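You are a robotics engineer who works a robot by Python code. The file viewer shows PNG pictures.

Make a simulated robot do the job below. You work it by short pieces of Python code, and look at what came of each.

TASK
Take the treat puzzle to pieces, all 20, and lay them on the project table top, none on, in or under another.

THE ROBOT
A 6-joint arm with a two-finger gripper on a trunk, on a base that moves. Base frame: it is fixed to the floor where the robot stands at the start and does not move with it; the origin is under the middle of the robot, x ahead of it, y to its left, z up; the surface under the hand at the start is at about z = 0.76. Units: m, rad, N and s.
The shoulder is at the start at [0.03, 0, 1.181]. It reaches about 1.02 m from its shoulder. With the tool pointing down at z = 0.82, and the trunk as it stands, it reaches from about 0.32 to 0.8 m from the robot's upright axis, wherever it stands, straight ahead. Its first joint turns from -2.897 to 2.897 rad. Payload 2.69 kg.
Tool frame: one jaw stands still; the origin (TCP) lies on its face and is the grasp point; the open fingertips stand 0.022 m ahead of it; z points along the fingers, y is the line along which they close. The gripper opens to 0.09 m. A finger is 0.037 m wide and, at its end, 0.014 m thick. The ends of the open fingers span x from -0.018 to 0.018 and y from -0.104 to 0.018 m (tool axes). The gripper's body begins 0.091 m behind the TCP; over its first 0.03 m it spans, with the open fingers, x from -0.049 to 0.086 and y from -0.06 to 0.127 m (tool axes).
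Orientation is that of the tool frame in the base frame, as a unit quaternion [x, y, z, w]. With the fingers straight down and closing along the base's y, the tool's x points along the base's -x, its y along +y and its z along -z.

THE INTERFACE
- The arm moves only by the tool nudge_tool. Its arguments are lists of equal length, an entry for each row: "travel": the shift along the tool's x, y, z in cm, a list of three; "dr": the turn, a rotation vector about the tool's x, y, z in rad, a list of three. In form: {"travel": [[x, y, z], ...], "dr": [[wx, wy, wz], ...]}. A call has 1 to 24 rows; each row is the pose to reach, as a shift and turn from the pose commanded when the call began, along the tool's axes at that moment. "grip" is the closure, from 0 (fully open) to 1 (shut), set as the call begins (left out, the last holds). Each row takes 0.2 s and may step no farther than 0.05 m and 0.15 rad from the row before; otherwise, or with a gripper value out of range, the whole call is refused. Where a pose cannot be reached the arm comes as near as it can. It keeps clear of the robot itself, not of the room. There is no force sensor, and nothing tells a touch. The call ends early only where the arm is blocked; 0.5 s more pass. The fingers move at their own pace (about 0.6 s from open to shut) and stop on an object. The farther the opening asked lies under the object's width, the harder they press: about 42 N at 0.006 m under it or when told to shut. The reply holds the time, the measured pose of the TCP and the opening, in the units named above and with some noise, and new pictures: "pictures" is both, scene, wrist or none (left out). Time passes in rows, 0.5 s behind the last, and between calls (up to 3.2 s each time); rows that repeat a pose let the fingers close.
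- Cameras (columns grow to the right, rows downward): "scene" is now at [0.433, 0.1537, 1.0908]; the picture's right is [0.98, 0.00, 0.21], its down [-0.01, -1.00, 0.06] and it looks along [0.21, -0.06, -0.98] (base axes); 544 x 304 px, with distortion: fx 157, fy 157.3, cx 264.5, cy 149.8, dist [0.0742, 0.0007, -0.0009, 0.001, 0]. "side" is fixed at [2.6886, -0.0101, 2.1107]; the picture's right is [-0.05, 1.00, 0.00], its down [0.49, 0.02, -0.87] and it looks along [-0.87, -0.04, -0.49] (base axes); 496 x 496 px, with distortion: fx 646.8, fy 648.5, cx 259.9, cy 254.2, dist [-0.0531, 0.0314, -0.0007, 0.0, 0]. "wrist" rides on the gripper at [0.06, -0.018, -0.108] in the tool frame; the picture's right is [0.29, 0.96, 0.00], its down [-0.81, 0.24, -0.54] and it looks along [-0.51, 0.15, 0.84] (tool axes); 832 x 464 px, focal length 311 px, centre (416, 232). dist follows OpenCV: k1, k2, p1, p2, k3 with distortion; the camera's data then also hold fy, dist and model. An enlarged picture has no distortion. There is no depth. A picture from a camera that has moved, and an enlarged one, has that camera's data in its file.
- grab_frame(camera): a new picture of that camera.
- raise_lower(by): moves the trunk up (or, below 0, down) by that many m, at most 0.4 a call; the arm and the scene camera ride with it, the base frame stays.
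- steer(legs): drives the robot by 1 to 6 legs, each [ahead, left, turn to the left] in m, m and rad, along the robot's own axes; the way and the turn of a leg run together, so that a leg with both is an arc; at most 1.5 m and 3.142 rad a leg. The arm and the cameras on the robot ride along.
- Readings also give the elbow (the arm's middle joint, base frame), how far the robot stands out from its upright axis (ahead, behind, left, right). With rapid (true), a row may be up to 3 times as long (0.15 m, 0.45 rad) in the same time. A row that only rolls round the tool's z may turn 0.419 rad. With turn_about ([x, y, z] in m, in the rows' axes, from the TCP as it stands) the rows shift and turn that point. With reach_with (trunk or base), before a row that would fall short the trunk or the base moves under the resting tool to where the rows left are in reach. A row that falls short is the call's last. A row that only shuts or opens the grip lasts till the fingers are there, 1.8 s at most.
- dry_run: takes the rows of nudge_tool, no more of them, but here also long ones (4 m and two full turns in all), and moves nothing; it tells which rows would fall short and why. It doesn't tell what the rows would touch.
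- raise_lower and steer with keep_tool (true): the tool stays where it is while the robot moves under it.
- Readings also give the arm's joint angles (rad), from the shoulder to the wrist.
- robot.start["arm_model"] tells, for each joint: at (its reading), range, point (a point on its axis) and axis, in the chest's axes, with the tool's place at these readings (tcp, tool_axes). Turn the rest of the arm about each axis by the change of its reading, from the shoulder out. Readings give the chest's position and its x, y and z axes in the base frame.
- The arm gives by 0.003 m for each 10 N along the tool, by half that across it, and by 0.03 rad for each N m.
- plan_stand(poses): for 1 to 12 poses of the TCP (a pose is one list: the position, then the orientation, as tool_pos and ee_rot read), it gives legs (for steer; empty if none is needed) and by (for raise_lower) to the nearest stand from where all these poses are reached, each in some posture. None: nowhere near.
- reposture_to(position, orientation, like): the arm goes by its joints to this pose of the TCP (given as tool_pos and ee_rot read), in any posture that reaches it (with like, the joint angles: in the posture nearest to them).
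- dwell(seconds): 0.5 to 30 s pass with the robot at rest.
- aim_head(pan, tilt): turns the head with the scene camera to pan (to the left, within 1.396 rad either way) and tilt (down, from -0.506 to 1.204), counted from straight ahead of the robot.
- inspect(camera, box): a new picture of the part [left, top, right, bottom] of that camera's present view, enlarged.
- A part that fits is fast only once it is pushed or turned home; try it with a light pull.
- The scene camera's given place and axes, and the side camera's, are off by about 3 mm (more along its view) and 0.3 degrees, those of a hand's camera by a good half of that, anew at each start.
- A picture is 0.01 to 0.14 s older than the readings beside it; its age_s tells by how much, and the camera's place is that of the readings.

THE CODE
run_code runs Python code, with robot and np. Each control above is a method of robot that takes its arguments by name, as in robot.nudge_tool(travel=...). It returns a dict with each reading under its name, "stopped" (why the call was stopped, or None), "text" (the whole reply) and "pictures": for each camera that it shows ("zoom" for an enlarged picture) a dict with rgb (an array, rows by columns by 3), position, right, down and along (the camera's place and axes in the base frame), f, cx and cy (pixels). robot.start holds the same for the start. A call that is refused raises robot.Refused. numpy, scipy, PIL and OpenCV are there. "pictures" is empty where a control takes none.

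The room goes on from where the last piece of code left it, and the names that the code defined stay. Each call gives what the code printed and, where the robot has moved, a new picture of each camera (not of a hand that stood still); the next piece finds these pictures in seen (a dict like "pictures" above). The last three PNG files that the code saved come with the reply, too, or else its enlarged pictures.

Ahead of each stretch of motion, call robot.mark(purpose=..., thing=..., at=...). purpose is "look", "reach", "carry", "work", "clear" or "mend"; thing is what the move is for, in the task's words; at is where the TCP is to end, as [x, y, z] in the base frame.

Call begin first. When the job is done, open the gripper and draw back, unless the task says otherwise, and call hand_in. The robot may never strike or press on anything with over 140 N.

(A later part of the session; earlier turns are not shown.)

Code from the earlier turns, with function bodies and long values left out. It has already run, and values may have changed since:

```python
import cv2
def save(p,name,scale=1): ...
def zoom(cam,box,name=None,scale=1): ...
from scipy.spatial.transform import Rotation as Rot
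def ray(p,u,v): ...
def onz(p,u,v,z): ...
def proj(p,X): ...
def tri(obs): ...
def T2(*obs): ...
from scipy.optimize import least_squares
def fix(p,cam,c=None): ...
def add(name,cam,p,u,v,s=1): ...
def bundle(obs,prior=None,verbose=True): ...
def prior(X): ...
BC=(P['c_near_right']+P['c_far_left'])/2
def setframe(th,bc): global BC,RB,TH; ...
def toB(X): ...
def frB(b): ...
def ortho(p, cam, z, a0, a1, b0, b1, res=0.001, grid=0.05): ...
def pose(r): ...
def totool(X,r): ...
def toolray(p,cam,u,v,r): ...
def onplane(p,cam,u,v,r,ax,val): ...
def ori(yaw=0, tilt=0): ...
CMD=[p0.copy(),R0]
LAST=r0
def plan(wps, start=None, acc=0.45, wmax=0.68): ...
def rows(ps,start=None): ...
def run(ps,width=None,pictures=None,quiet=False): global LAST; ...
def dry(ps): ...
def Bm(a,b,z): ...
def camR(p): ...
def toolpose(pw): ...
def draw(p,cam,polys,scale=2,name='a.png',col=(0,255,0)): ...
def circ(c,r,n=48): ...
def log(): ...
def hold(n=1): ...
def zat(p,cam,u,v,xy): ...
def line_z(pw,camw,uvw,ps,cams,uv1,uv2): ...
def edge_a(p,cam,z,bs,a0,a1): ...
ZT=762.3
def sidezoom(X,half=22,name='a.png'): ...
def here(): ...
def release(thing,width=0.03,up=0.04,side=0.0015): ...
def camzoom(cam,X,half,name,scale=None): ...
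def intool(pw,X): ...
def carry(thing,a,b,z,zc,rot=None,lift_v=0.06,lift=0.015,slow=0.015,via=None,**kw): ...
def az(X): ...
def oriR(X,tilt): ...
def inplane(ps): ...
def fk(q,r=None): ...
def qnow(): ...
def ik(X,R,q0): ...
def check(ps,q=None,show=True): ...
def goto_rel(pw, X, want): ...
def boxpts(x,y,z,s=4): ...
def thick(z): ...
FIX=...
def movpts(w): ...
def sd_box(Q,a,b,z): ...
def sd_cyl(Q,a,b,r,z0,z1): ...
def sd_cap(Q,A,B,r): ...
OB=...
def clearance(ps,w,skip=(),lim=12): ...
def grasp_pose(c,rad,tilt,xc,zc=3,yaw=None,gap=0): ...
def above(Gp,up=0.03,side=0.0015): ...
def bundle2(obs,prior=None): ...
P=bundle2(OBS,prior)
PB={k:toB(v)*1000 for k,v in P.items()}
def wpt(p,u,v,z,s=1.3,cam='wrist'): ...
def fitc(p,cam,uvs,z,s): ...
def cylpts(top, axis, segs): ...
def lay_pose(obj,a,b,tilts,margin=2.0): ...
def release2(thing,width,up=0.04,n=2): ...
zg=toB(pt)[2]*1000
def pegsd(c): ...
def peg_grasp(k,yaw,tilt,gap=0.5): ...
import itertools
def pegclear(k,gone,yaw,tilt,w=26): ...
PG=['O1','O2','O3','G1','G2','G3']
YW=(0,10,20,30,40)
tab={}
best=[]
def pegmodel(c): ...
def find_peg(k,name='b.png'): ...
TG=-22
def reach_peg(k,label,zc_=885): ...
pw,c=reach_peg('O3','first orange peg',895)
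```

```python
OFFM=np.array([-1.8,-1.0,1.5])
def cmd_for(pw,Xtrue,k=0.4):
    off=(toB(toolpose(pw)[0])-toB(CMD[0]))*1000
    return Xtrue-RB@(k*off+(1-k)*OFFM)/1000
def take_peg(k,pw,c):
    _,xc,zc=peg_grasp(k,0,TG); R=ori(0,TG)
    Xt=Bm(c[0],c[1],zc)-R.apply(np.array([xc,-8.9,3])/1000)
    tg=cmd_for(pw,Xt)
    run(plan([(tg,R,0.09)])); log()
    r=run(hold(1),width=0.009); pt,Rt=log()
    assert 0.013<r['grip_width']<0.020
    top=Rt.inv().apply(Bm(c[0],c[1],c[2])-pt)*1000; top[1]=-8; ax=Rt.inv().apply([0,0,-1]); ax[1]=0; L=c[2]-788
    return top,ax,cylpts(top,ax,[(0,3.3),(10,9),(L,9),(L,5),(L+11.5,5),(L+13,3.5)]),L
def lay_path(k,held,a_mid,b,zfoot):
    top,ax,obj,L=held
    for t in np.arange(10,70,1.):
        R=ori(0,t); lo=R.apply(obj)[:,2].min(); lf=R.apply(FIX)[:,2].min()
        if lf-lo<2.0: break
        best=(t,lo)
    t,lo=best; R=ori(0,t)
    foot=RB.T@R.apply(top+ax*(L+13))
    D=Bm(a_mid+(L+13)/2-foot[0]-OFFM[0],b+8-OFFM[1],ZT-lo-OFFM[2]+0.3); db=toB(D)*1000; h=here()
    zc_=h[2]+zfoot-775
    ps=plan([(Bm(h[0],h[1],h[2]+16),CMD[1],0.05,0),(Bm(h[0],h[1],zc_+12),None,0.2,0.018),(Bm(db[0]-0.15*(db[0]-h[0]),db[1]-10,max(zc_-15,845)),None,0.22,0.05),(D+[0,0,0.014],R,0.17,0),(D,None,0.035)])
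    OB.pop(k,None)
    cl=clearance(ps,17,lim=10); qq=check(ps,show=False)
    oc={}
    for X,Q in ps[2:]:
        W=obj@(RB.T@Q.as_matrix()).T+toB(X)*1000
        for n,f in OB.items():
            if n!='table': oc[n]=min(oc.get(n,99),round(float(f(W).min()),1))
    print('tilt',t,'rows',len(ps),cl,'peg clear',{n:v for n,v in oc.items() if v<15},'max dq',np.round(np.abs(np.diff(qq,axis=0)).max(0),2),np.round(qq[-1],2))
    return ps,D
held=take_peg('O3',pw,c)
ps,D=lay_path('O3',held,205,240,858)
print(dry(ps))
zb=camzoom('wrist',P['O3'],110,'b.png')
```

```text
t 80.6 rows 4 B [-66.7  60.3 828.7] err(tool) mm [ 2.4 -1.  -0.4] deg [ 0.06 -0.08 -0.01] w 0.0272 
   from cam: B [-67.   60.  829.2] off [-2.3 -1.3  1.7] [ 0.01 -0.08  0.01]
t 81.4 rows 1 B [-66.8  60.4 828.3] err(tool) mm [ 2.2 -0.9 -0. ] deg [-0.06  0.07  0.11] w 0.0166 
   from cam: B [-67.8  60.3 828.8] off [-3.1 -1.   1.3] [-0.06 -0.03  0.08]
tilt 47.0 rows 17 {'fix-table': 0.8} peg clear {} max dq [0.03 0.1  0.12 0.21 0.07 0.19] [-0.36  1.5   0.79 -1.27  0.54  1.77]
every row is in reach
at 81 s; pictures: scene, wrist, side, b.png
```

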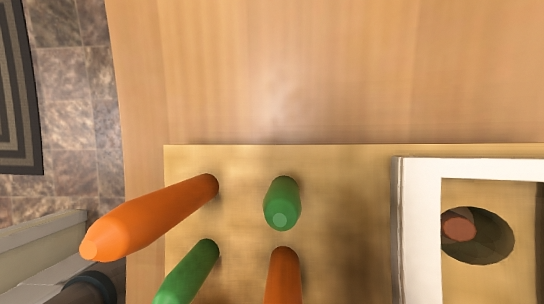

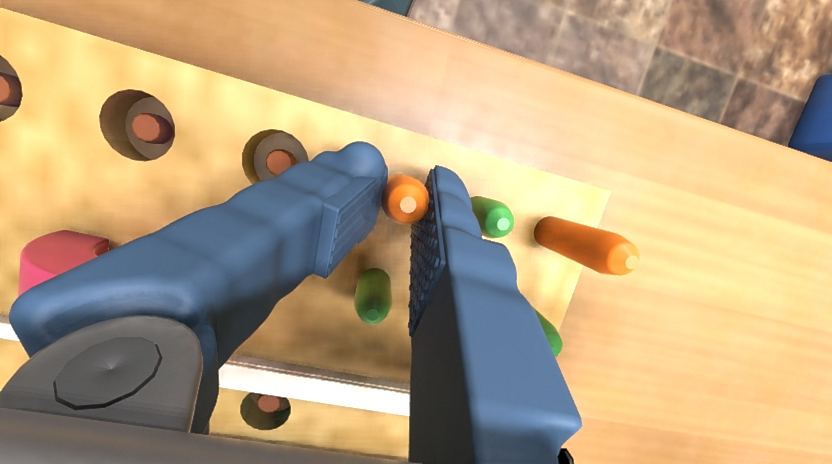

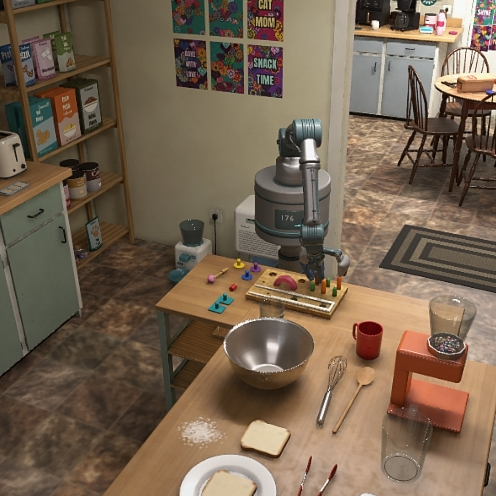

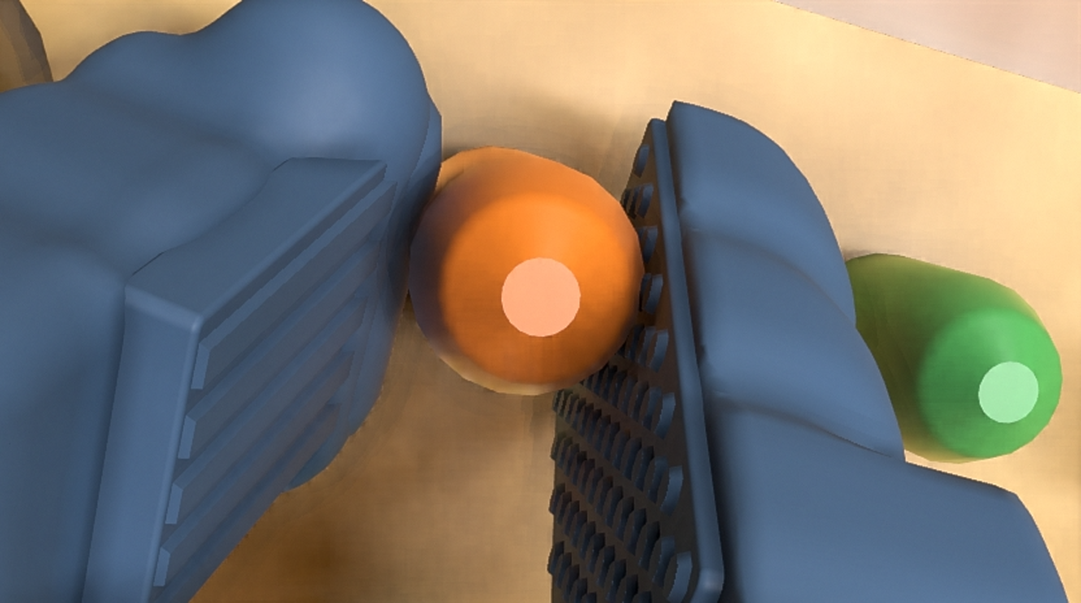

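```python
robot.mark(purpose='carry',thing='treat puzzle: first orange peg',at=D.tolist())
run(ps); log()
zb=camzoom('wrist',D,140,'b.png')
sz=sidezoom(D,30)
```

```text
t 85.1 rows 17 B [189.9 249.7 822.1] err(tool) mm [-18.7   0.7 -25.1] deg [ 1.69 -0.83 -0.92] w 0.0166 
   from cam: B [188.3 251.1 822.8] off [-7.2  2.1 31.5] [ 1.62 -0.82 -0.89]
at 85 s; pictures: scene, wrist, side, b.png, a.png
```

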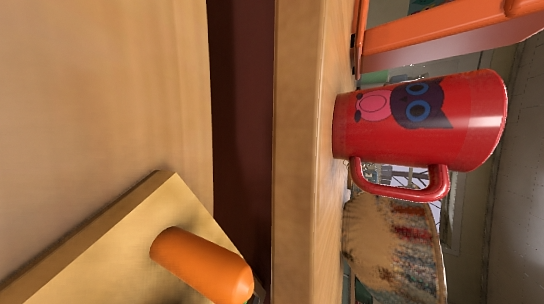

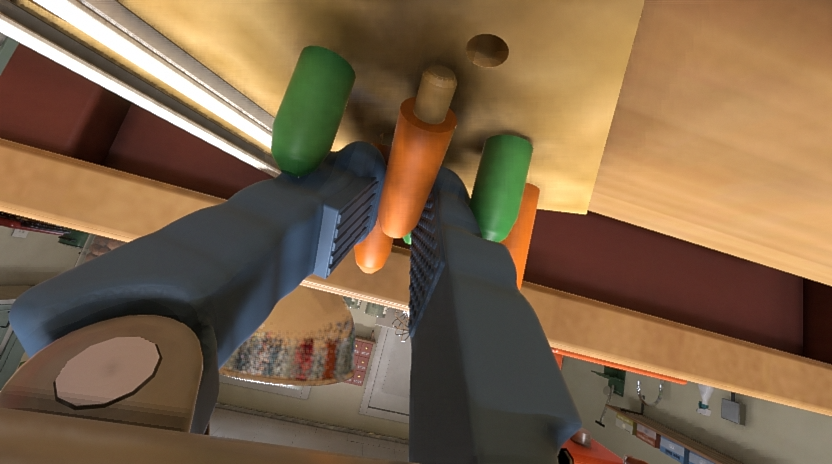

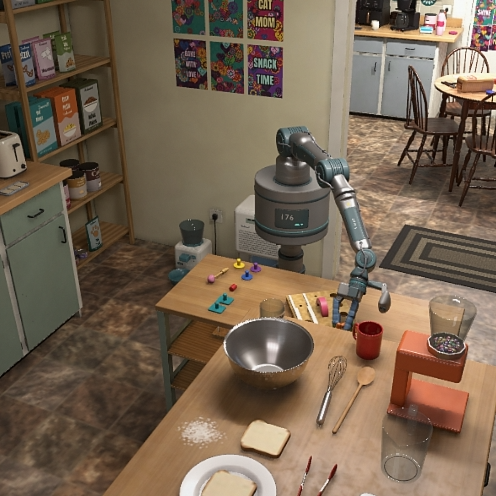

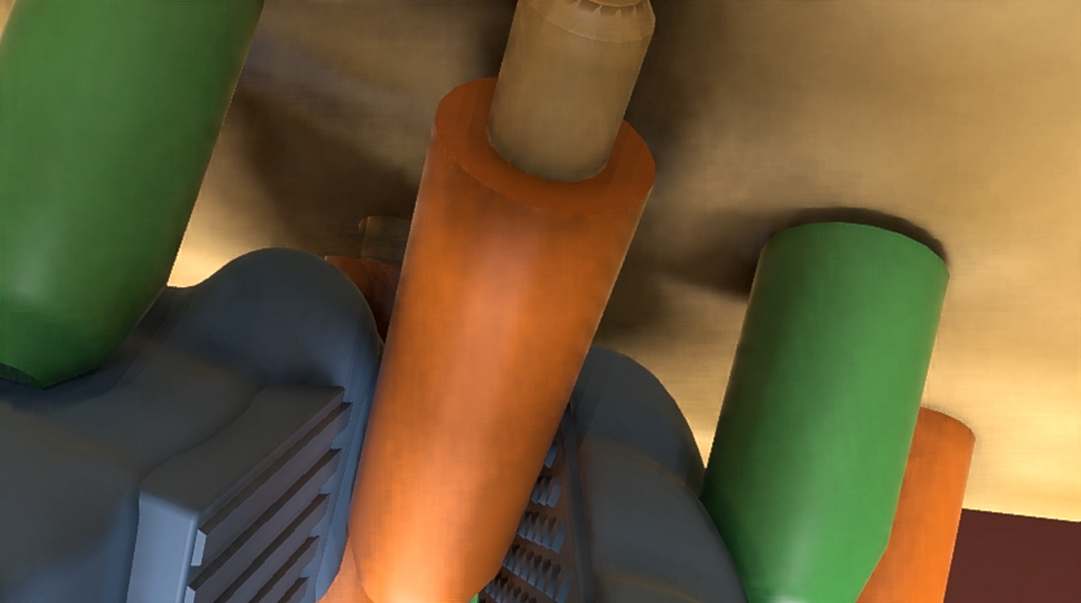

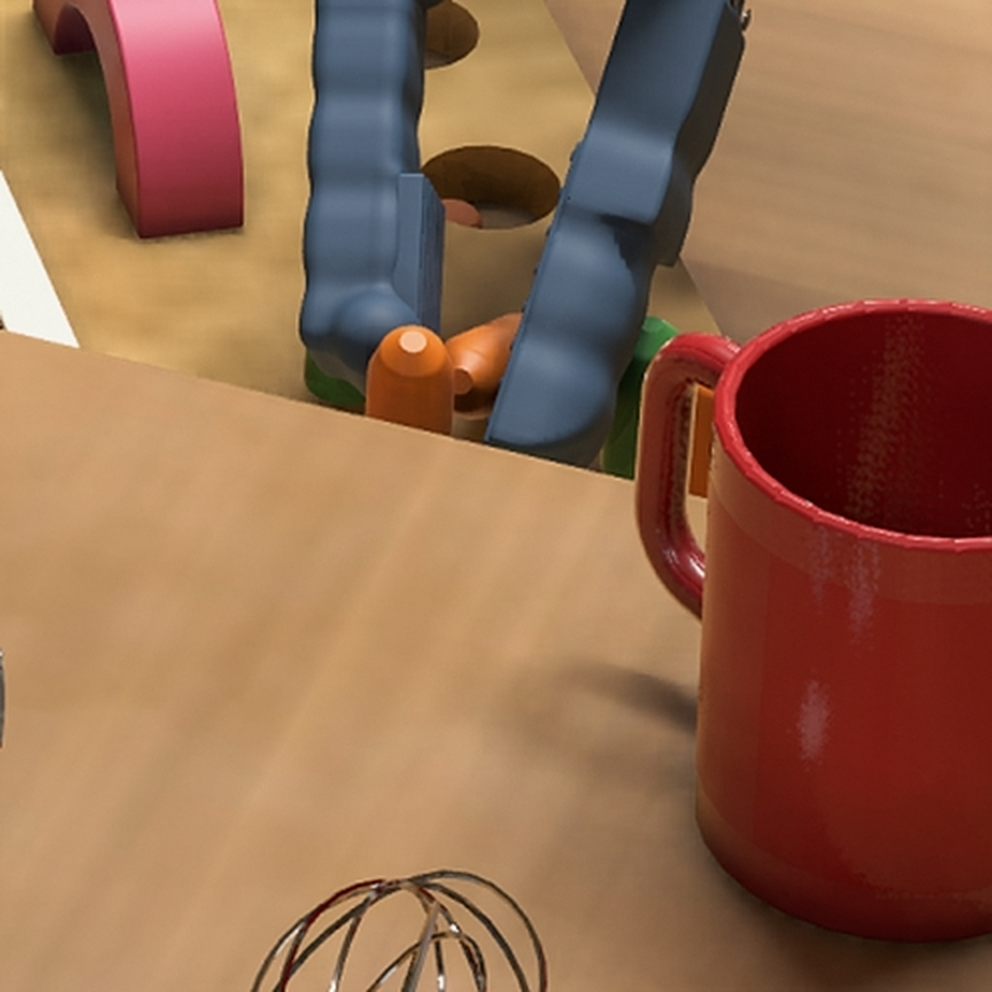

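```python
print(LAST['text'])
m1=zoom('side',[270,275,380,350],'a.png',2)
mw=robot.grab_frame(camera='wrist')['pictures']['wrist']; save(mw,'b.png',1.5)
ms=zoom('scene',[0,100,330,304],'c.png',2)
```

```text
time_s: 85.1
tool_pos: [0.8587, 0.1897, 0.8196]
ee_rot: [0.169, 0.898, -0.092, 0.395]
grip_width: 0.0166
joint angles: [-0.372, 1.45, 0.0, 0.827, -1.253, 0.585, 1.745]
elbow: [0.4099, 0.1479, 1.1933]
joints allow a turn about the tool's z of: [1.222, -4.712]
trunk travel left (down, up): [-0.25, 0.29]
robot x, y, heading: [-0.0007, 0.0015, -0.002]
stands out: [0.885, 0.27, 0.353, 0.27]
chest position: [-0.0031, 0.0011, 1.1813]
chest axes: [[1.0, -0.0002, 0.0026], [0.0002, 1.0, -0.0002], [-0.0026, 0.0002, 1.0]]
head pan, tilt: [-0.216, 0.061]
at 85 s; pictures: a.png, b.png, c.png
```

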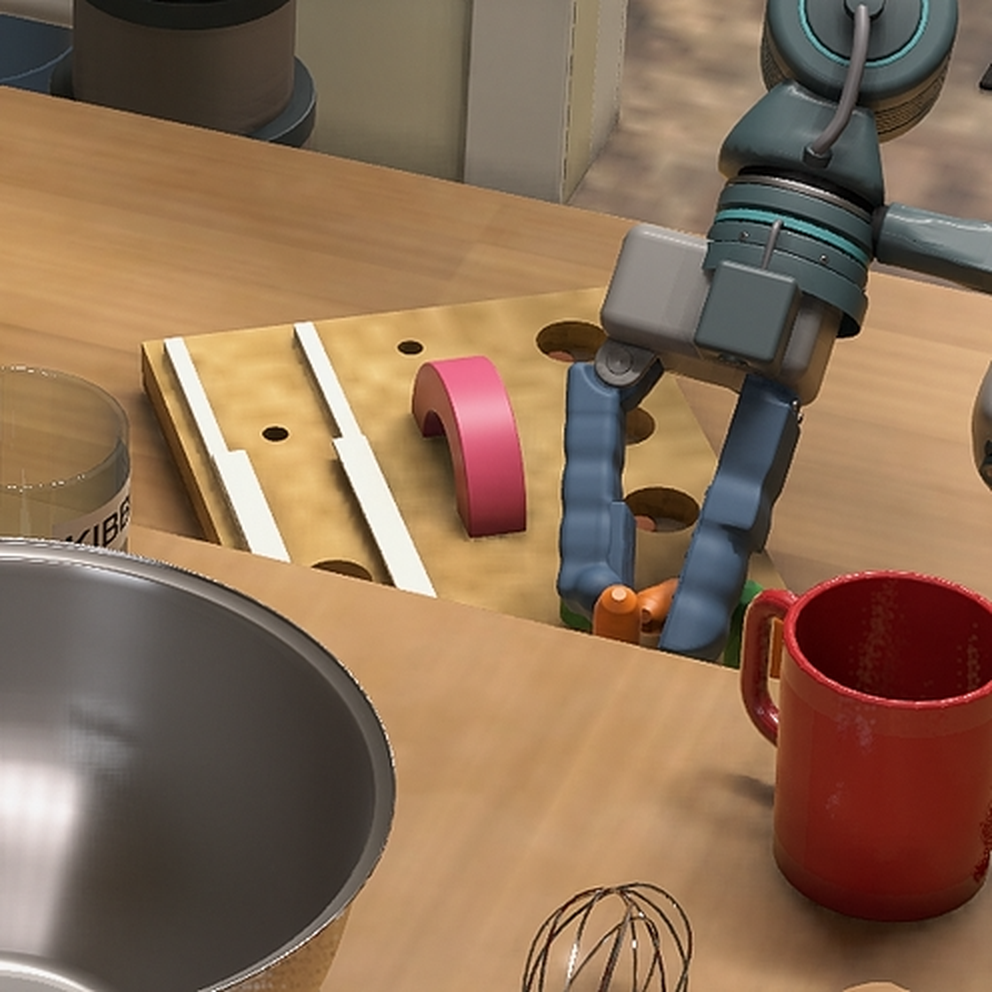

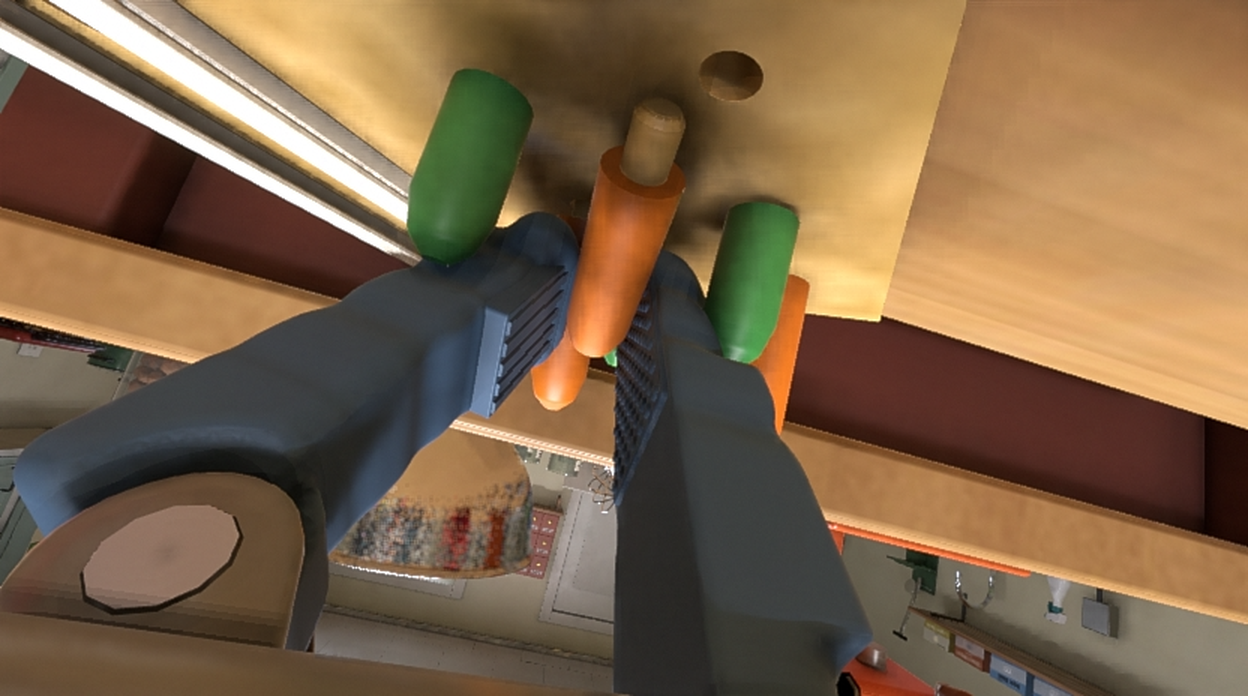

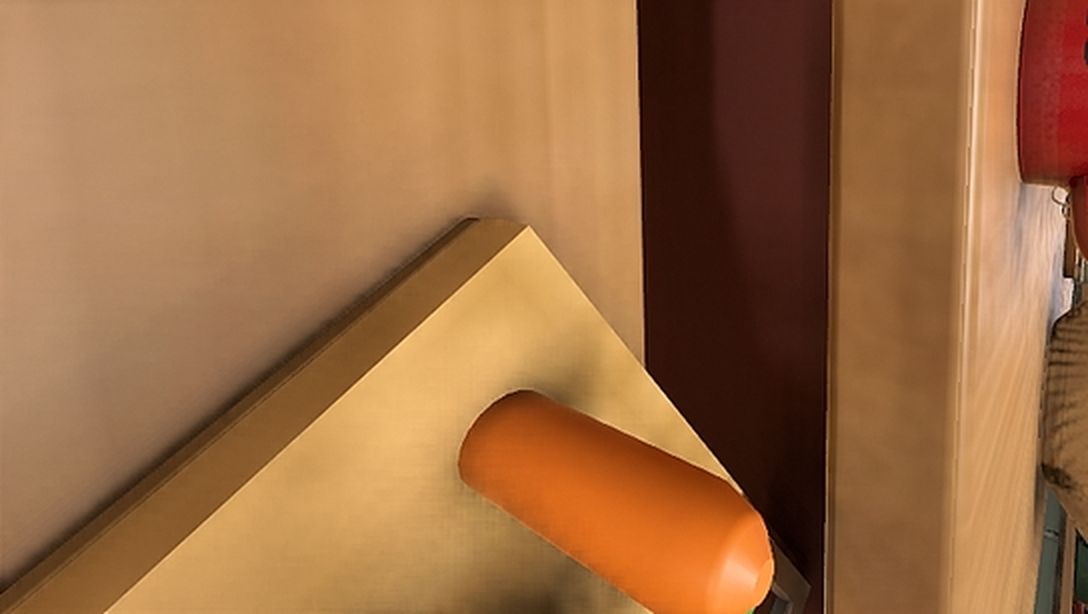

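```python
LOC={'cfr':(105,-170.5),'cfl':(105,169),'cnr':(-105,-170.5),'cnl':(-105,169),'hR':(65.2,-93.5),'hW':(-4.6,-143),'wY':(-72.6,-9.3),'wP':(-72.9,-71.2),'wB':(-73.1,-132.8),'wS1':(65.2,10.9),'wS2':(65.3,124.4)}
for k in PG: LOC[k]=tuple(PB[k][:2])
def fitboard(obs,free=False,x0=(100,100,-45)):
    # obs: (picture, cam, u, v, scale, local point (a,b,z))
    def T(x,l): 
        Rm=Rot.from_euler('z',x[2],degrees=True)*(Rot.from_rotvec(np.radians([x[4],x[5],0])) if free else Rot.identity())
        return Rm.apply(np.array(l)-[0,0,788])+[x[0],x[1],788+(x[3] if free else 0)]
    def f(x):
        r=[]
        for p,cam,u,v,s,l in obs:
            q=fix(p,cam); X=Bm(*T(x,l)); r+=list((proj(q,X)-np.array([u,v])/s)/q['f']*np.linalg.norm(X-q['position'])*1000)
        return np.array(r)
    s=least_squares(f,np.r_[x0,0,0,0] if free else np.array(x0,float)); print('board',np.round(s.x,1),'res',np.round(np.linalg.norm(f(s.x).reshape(-1,2),axis=1),1))
    return s.x,lambda l:T(s.x,l)
L8=lambda k,z=788:(*LOC[k],z)
ob=[(m1,'side',141,342,2,L8('cfr')),(m1,'side',274,434,2,L8('hR')),(m1,'side',410,347,2,L8('hW')),(m1,'side',660,510,2,L8('wY')),(m1,'side',572,341,2,L8('wB')),(ms,'scene',529,226,2,L8('cnl')),(mw,'wrist',730,75,1.5,L8('O3')),(mw,'wrist',881,321,1.5,L8('cnl'))]
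x,T=fitboard(ob); x,T=fitboard(ob,True)
for k in ['cfr','cfl','cnr','cnl','O1','O2','O3','G1','G2','G3']: print(k,np.round(T(L8(k))))
print('O2 top', toB(tri([(fix(m1,'side'),619/2,594/2),(fix(mw,'wrist'),556/1.5,406/1.5)])[0])*1000, 'O1 top',toB(onz(fix(ms,'scene'),765/2,575/2,0.8453))*1000)
mz=zoom('wrist',[300,60,520,290],'a.png',1.3)
mz2=zoom('side',[325,305,365,345],'b.png',2)
```

```text
board [132.5 157.4 -55. ] res [0.6 1.  1.4 0.4 2.4 1.7 1.5 1.3]
board [132.8 157.5 -54.9   0.3  -0.5   0.9] res [0.8 0.8 0.4 0.8 0.9 1.5 0.9 1. ]
cfr [ 54. -26. 788.]
cfl [331. 169. 785.]
cnr [-67. 145. 791.]
cnl [211. 341. 789.]
O1 [205. 299. 788.]
O2 [199. 231. 788.]
O3 [133. 249. 789.]
G1 [235. 256. 788.]
G2 [169. 274. 789.]
G3 [163. 206. 788.]
O2 top [224.6569 238.3694 845.7334] O1 top [208.799  297.4416 847.8   ]
at 85 s; pictures: a.png, b.png
```

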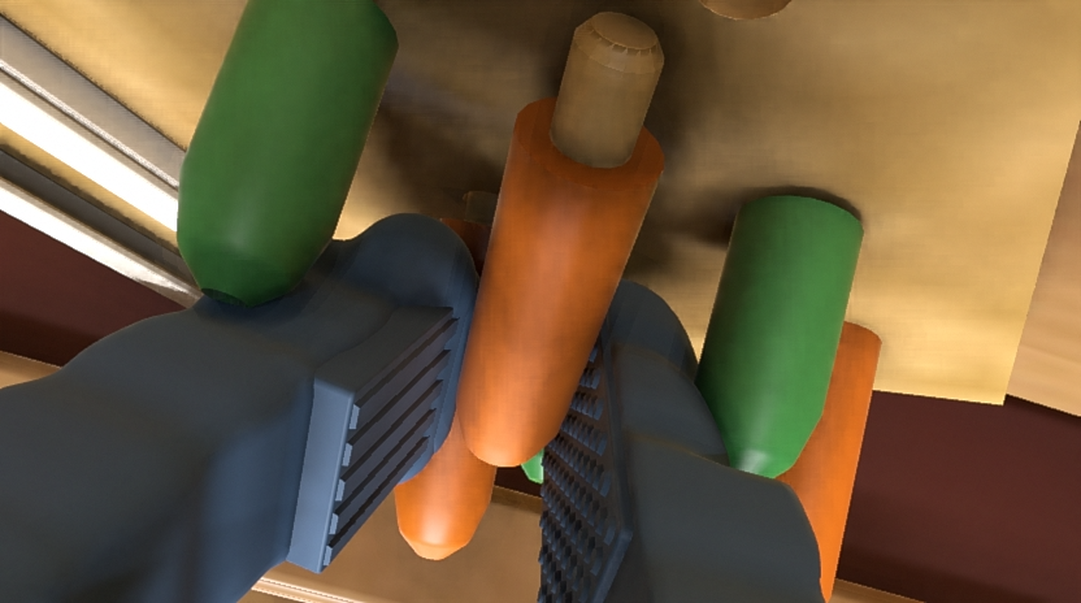

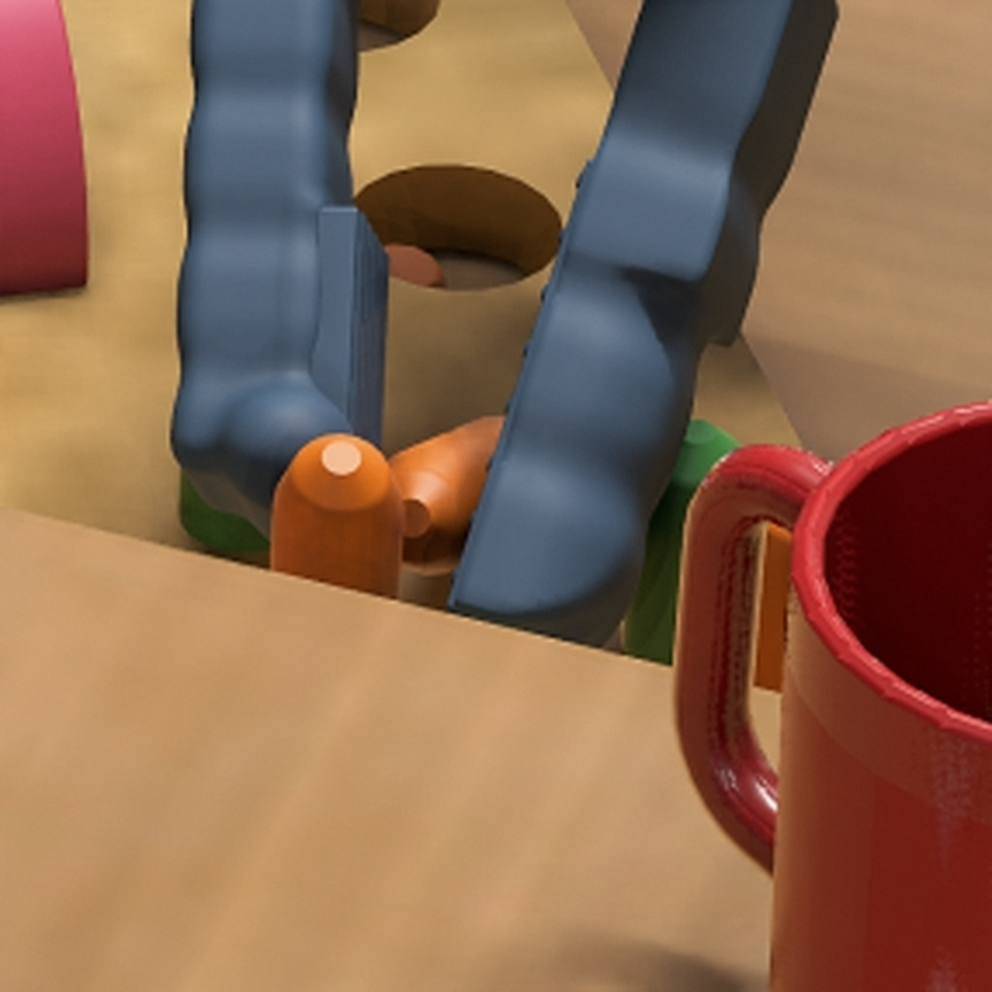

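```python
mz3=zoom('wrist',[340,110,430,170],'a.png',1.3)
print('O2 foot?',toB(wpt(mz,480,200,788))*1000,'hole px',proj(fix(mz,'wrist'),Bm(*T(L8('O2'))))*1.3,proj(fix(mz3,'wrist'),Bm(*T(L8('O2'))))*1.3)
pt,Rt=toolpose(mw)
for nm,uv in [('foot',(622,30)),('shoulder',(592,145)),('top',(503,450))]:
    o,d=ray(fix(mz,'wrist'),uv[0]/1.3,uv[1]/1.3); o=Rt.inv().apply(o-pt); d=Rt.inv().apply(d); print(nm,o*1000,d)
Xt,e=tri([(fix(mz2,'side'),412/2,518/2),(fix(mz,'wrist'),503/1.3,450/1.3)]); print('held top',toB(Xt)*1000,e*1000,intool(mw,Xt))
o,d=ray(fix(mz,'wrist'),622/1.3,30/1.3); ts=np.arange(0.03,0.15,0.0002); dd=np.linalg.norm(o+ts[:,None]*d-Xt,axis=1); i=np.where(np.diff(np.sign(dd-0.073)))[0]
for j in i: print('held foot',toB(o+ts[j]*d)*1000,intool(mw,o+ts[j]*d))
print('sizes: tenon px',90/1.3/mz['f'],'-> dist',0.010/(90/1.3/mz['f']))
Xt2,e=tri([(fix(mz2,'side'),342/2,457/2),(fix(mz,'wrist'),437/1.3,552/1.3)]); print('O2 top',toB(Xt2)*1000,e*1000)
```

```text
O2 foot? [197.0597 229.6528 788.    ] hole px [487.3683 207.6888] [587.2754 293.4218]
foot [  60.4363  -18.7714 -107.4577] [-0.0668  0.0928  0.9934]
shoulder [  60.4363  -18.7714 -107.4577] [-0.1869  0.0971  0.9776]
top [  60.4363  -18.7714 -107.4577] [-0.532   0.0903  0.8419]
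held top [207.2893 243.9733 826.3516] [1.1269 1.1269] [-15.2392  -7.063   11.8673]
held foot [143.626  240.8097 790.7007] [ 53.9722  -9.79   -11.2922]
sizes: tenon px 0.11038069073783358 -> dist 0.09059555555555557
O2 top [224.1831 238.2469 845.6785] [1.165 1.165]
at 85 s; pictures: a.png
```

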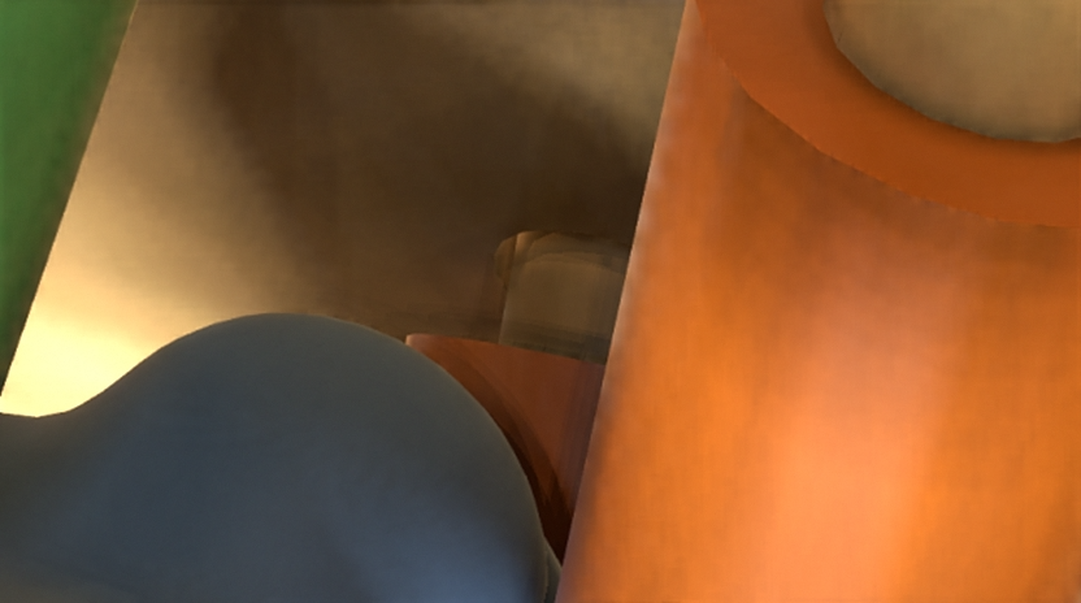

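```python
h=here(); print(h)
end=Bm(160,250,862)
robot.mark(purpose='mend',thing='treat puzzle: first orange peg',at=end.tolist())
run(plan([(Bm(189,249.5,825),None,0.06,0.004),(Bm(175,250,842),None,0.03,0),(end,None,0.06)])); log()
m1=zoom('side',[270,275,380,350],'a.png',2)
```

```text
[195.5157 249.     791.3003]
t 87.7 rows 10 B [158.4 249.7 863.9] err(tool) mm [-0.3 -0.3 -2.4] deg [0.12 0.07 0.07] w 0.0162 
   from cam: B [157.6 248.4 863.8] off [-2.4 -1.6  1.8] [ 0.09 -0.03  0.14]
at 88 s; pictures: scene, wrist, side, a.png
```

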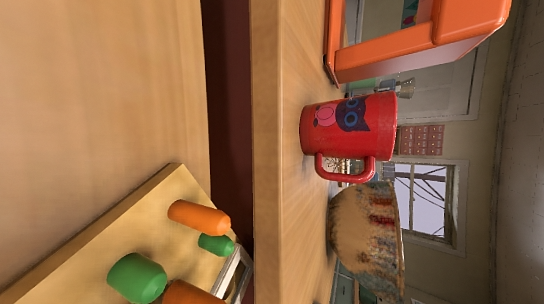

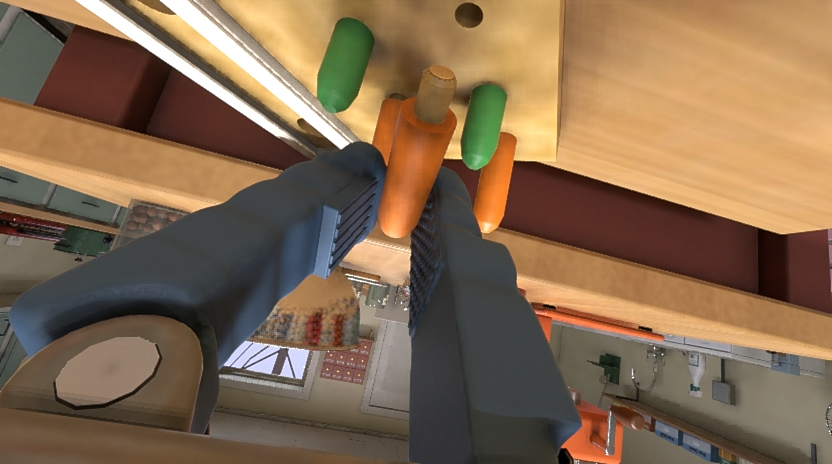

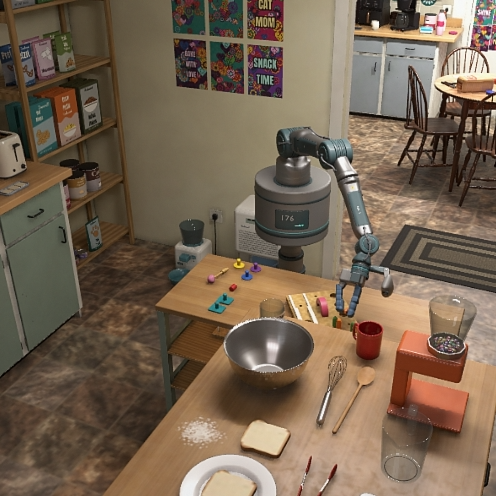

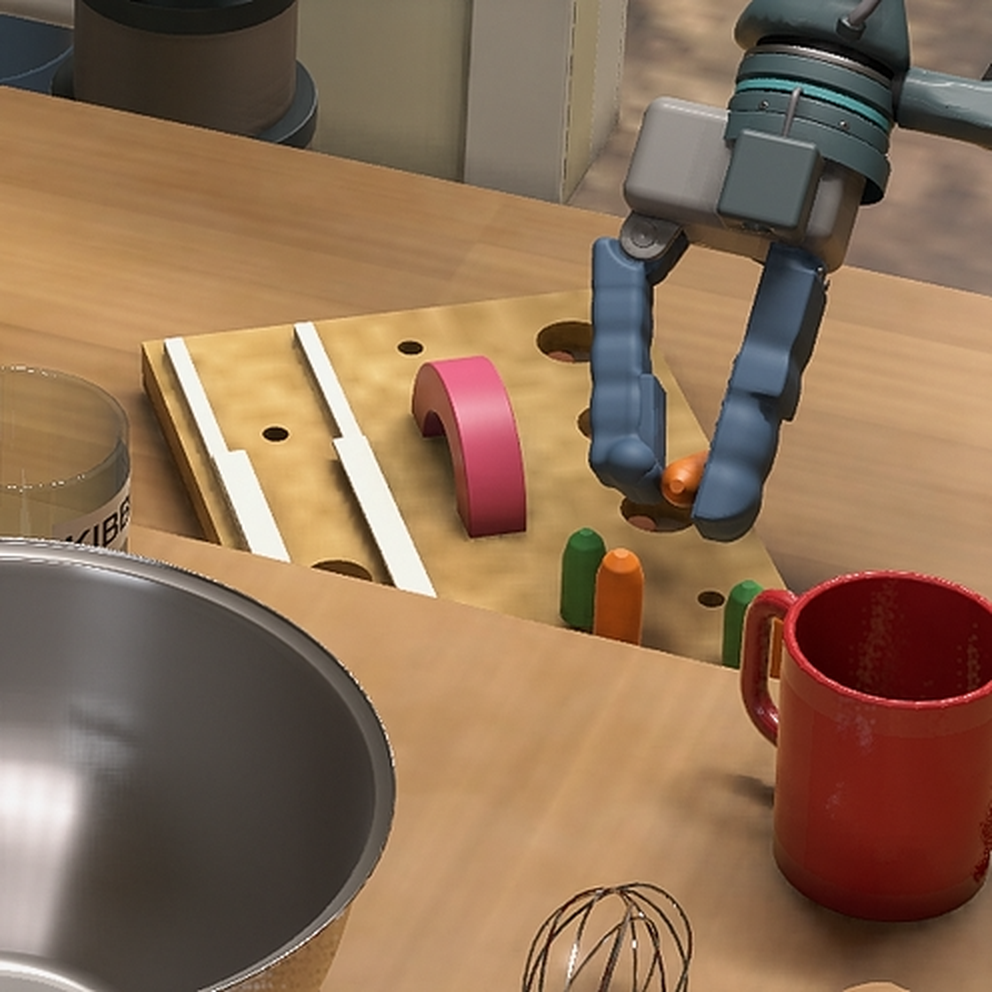

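```python
BP=np.array([132.7,157.4,-55.0])
def b2t(l):
    return Rot.from_euler('z',BP[2],degrees=True).apply(np.array(l,float))+[BP[0],BP[1],0]
OBL={k:OB[k] for k in ['board','rail','lip','arch','O1','O2','G1','G2','G3']}
def onboard(f): return lambda Q:f(Rot.from_euler('z',-BP[2],degrees=True).apply(Q-[BP[0],BP[1],0]))
for k,f in OBL.items(): OB[k]=onboard(f)
o,d=ray(fix(m1,'side'),620/2,552/2); base=b2t(L8('O2'))
for z in (848,851,854): print('O2 top if at z',z,np.round(toB(o+d*(z/1000+BC[2]-o[2])/d[2])*1000-base,1))
top=np.array([-15.2,-8,11.9]); ax=np.array([69.2,0,-23.2]); ax/=np.linalg.norm(ax); L=60
obj=cylpts(top,ax,[(0,3.3),(10,9),(L,9),(L,5),(L+11.5,5),(L+13,3.5)])
for t in np.arange(60,18,-1.):
    R=ori(0,t); lo=R.apply(obj)[:,2].min(); lf=R.apply(FIX)[:,2].min()
    if lf-lo<1.5: break
    best=(t,lo)
t,lo=best; print(t,lo)
D=Bm(0,330,ZT-lo-1.5+0.8); R=ori(0,t); h=here()
ps=plan([(Bm(110,275,868),None,0.15,0.03),(Bm(5,328,850),None,0.2,0.04),(D+[0,0,0.014],R,0.15,0),(D,None,0.03)])
def objclear(ps,obj,lim=15):
    oc={}
    for X,Q in ps:
        W=obj@(RB.T@Q.as_matrix()).T+toB(X)*1000
        for n,f in OB.items():
            if n!='table': oc[n]=min(oc.get(n,99),round(float(f(W).min()),1))
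    return {n:v for n,v in oc.items() if v<lim}
print(clearance(ps,17,lim=15),objclear(ps,obj)); qq=check(ps,show=False); print(np.round(np.abs(np.diff(qq,axis=0)).max(0),2),qq[-1])
robot.mark(purpose='carry',thing='treat puzzle: first orange peg',at=D.tolist())
run(ps); log()
sz=sidezoom(D,30)
```

```text
O2 top if at z 848 [ 1.9 -1.2 60. ]
O2 top if at z 851 [ 6.  0. 63.]
O2 top if at z 854 [10.2  1.2 66. ]
40.0 -30.163807827866272
{'fix-table': 1.0, 'mov-table': 11.3} {}
[0.05 0.04 0.04 0.05 0.02 0.02] [-0.6241  1.3179  1.1649 -1.2296  0.6112  2.0341]
t 90.2 rows 10 B [ -1.6 331.2 792.5] err(tool) mm [ 0.7  1.2 -1.6] deg [-0.05  0.02  0.11] w 0.0162 
   from cam: B [ -2.2 328.6 793.6] off [-2.2 -1.4  1.9] [-0.08  0.02  0.21]
at 90 s; pictures: scene, wrist, side, a.png
```

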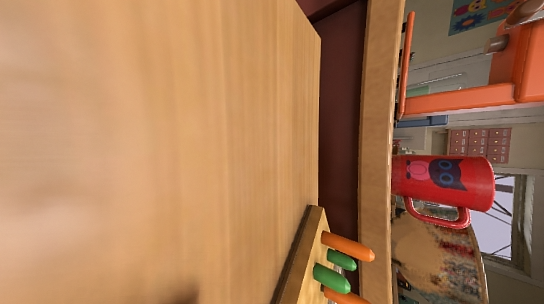

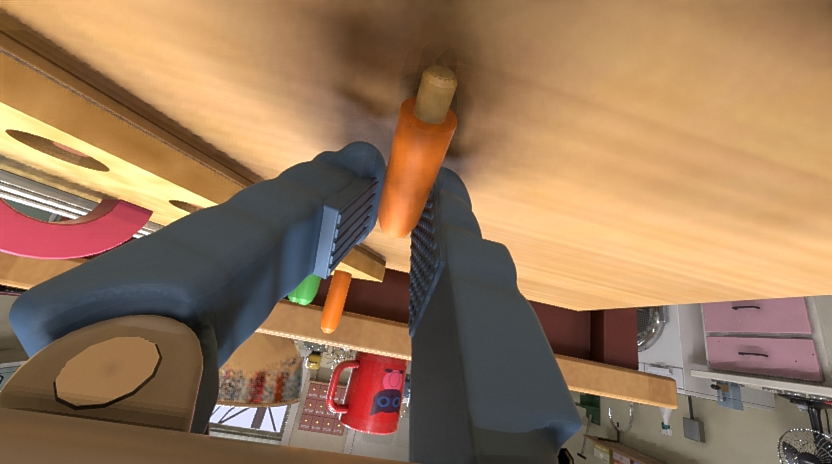

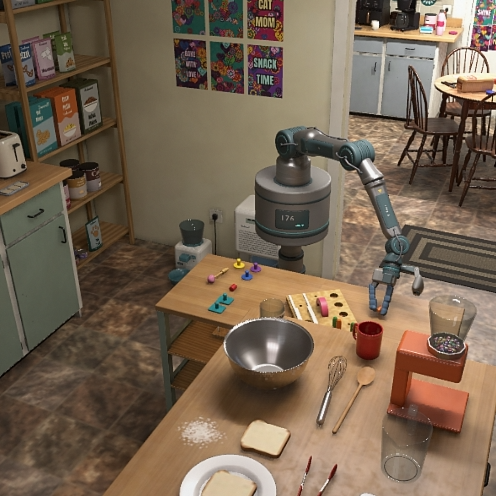

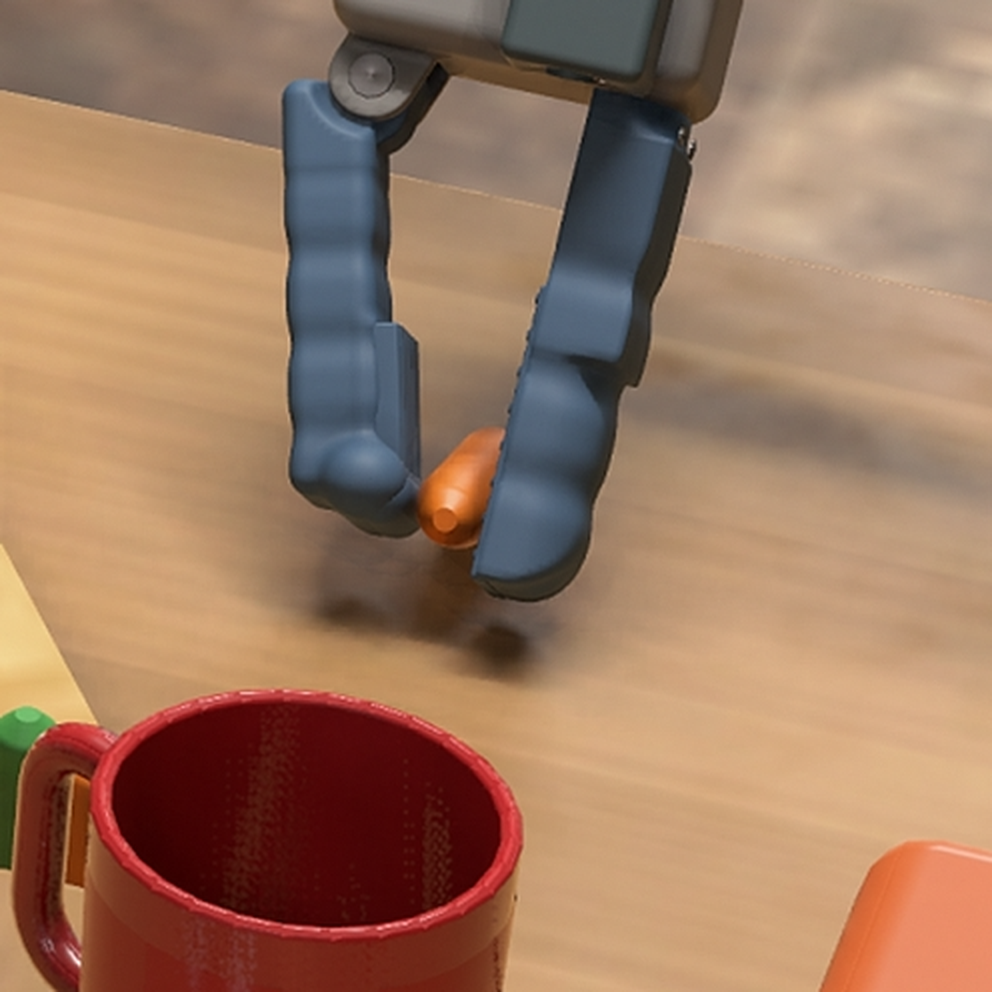

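```python
def bright(p,name,s,g=0.55):
    save((255*(p['rgb']/255.)**g).astype(np.uint8),name,s)
f1=zoom('wrist',[0,0,280,200]); bright(f1,'a.png',1.3)
f2=zoom('scene',[260,190,400,304]); bright(f2,'b.png',2)
f3=zoom('wrist',[320,230,420,300]); bright(f3,'c.png',1.3)
```

```text
at 90 s; pictures: a.png, b.png, c.png
```

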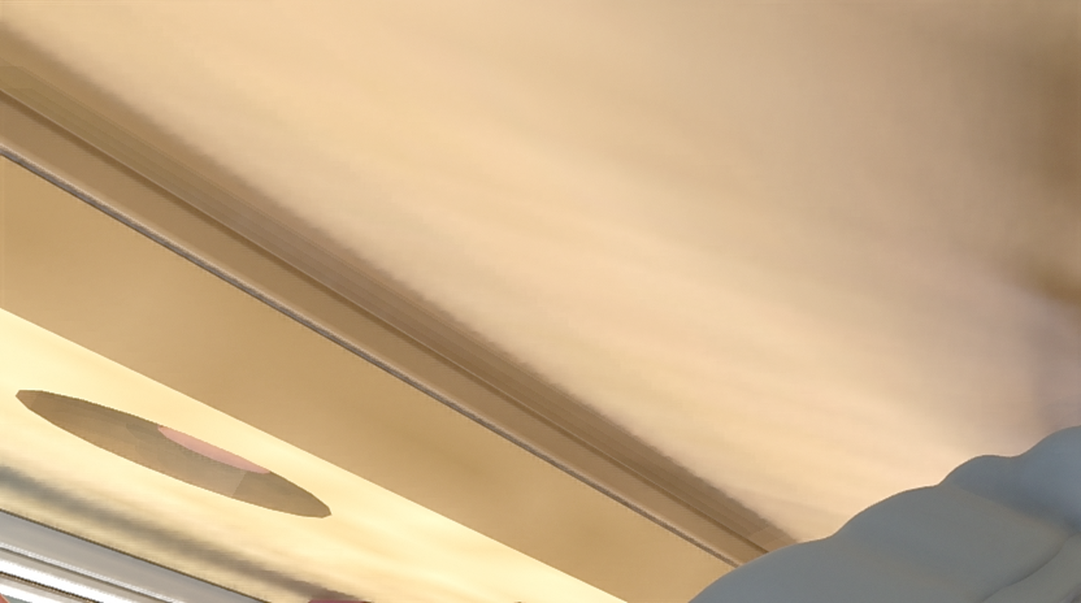

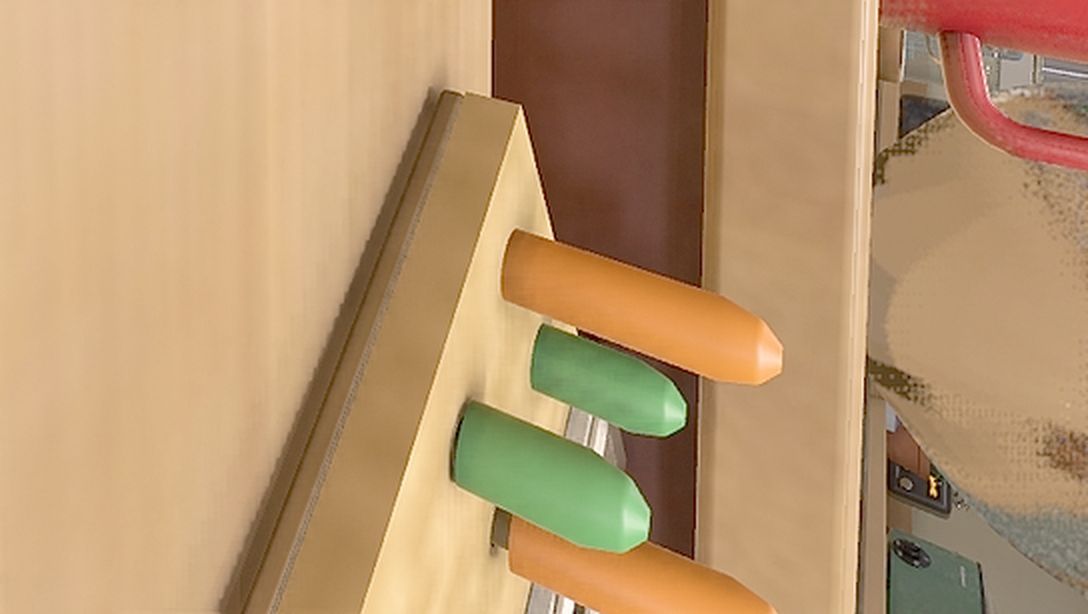

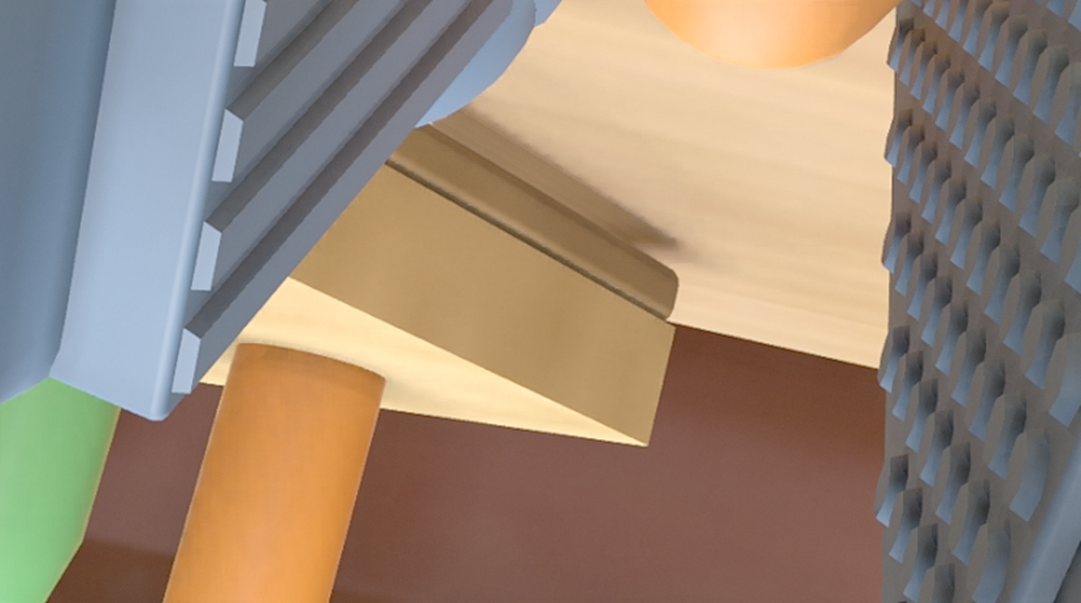

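```python
save(release2('treat puzzle: first orange peg',0.025),'c.png')
OB['O3l']=lambda Q:sd_cap(Q,(-50,321,771),(12,321,771),9.2)
def arch_pose(z=823,gap=0):
    R=ori(BP[2]+90); return Bm(*b2t((-15.4-gap,-51,z))),R
Ga=arch_pose(823,1); hv=arch_pose(868,4); h=here(); hb=toB(hv[0])*1000
ps=plan([(Bm(h[0]-5,h[1]-25,885),None,0.2,0.03),(Bm(hb[0],hb[1],892),hv[1],0.22,0.025),(hv[0],None,0.1)])
print(clearance(ps,42,lim=15)); qq=check(ps,show=False); print(np.round(np.abs(np.diff(qq,axis=0)).max(0),2),qq[-1])
robot.mark(purpose='mend',thing='treat puzzle: board, by its arch',at=Ga[0].tolist())
run(ps,width=0.042); log()
zb=camzoom('wrist',Bm(*b2t((-3,-51,815))),170,'b.png')
m1=zoom('side',[270,265,380,340],'a.png',2)
```

```text
t 92.3 rows 6 B [ -0.9 330.6 833.3] err(tool) mm [-0.3 -1.4 -1.8] deg [ 0.02 -0.01 -0.03] w 0.0252 
{'fix-arch': 12.5}
[0.07 0.08 0.08 0.25 0.13 0.37] [-0.1861  1.1425  1.1236  0.0022  0.8738 -0.0509]
t 94.6 rows 10 B [ 77.  141.3 869.5] err(tool) mm [ 3.9 -0.6 -1.5] deg [ 0.01 -0.11 -0.16] w 0.0423 
   from cam: B [ 76.3 140.7 869.6] off [-3.5 -3.3  1.6] [ 0.05 -0.03 -0.16]
at 95 s; pictures: scene, wrist, side, c.png, b.png, a.png
```

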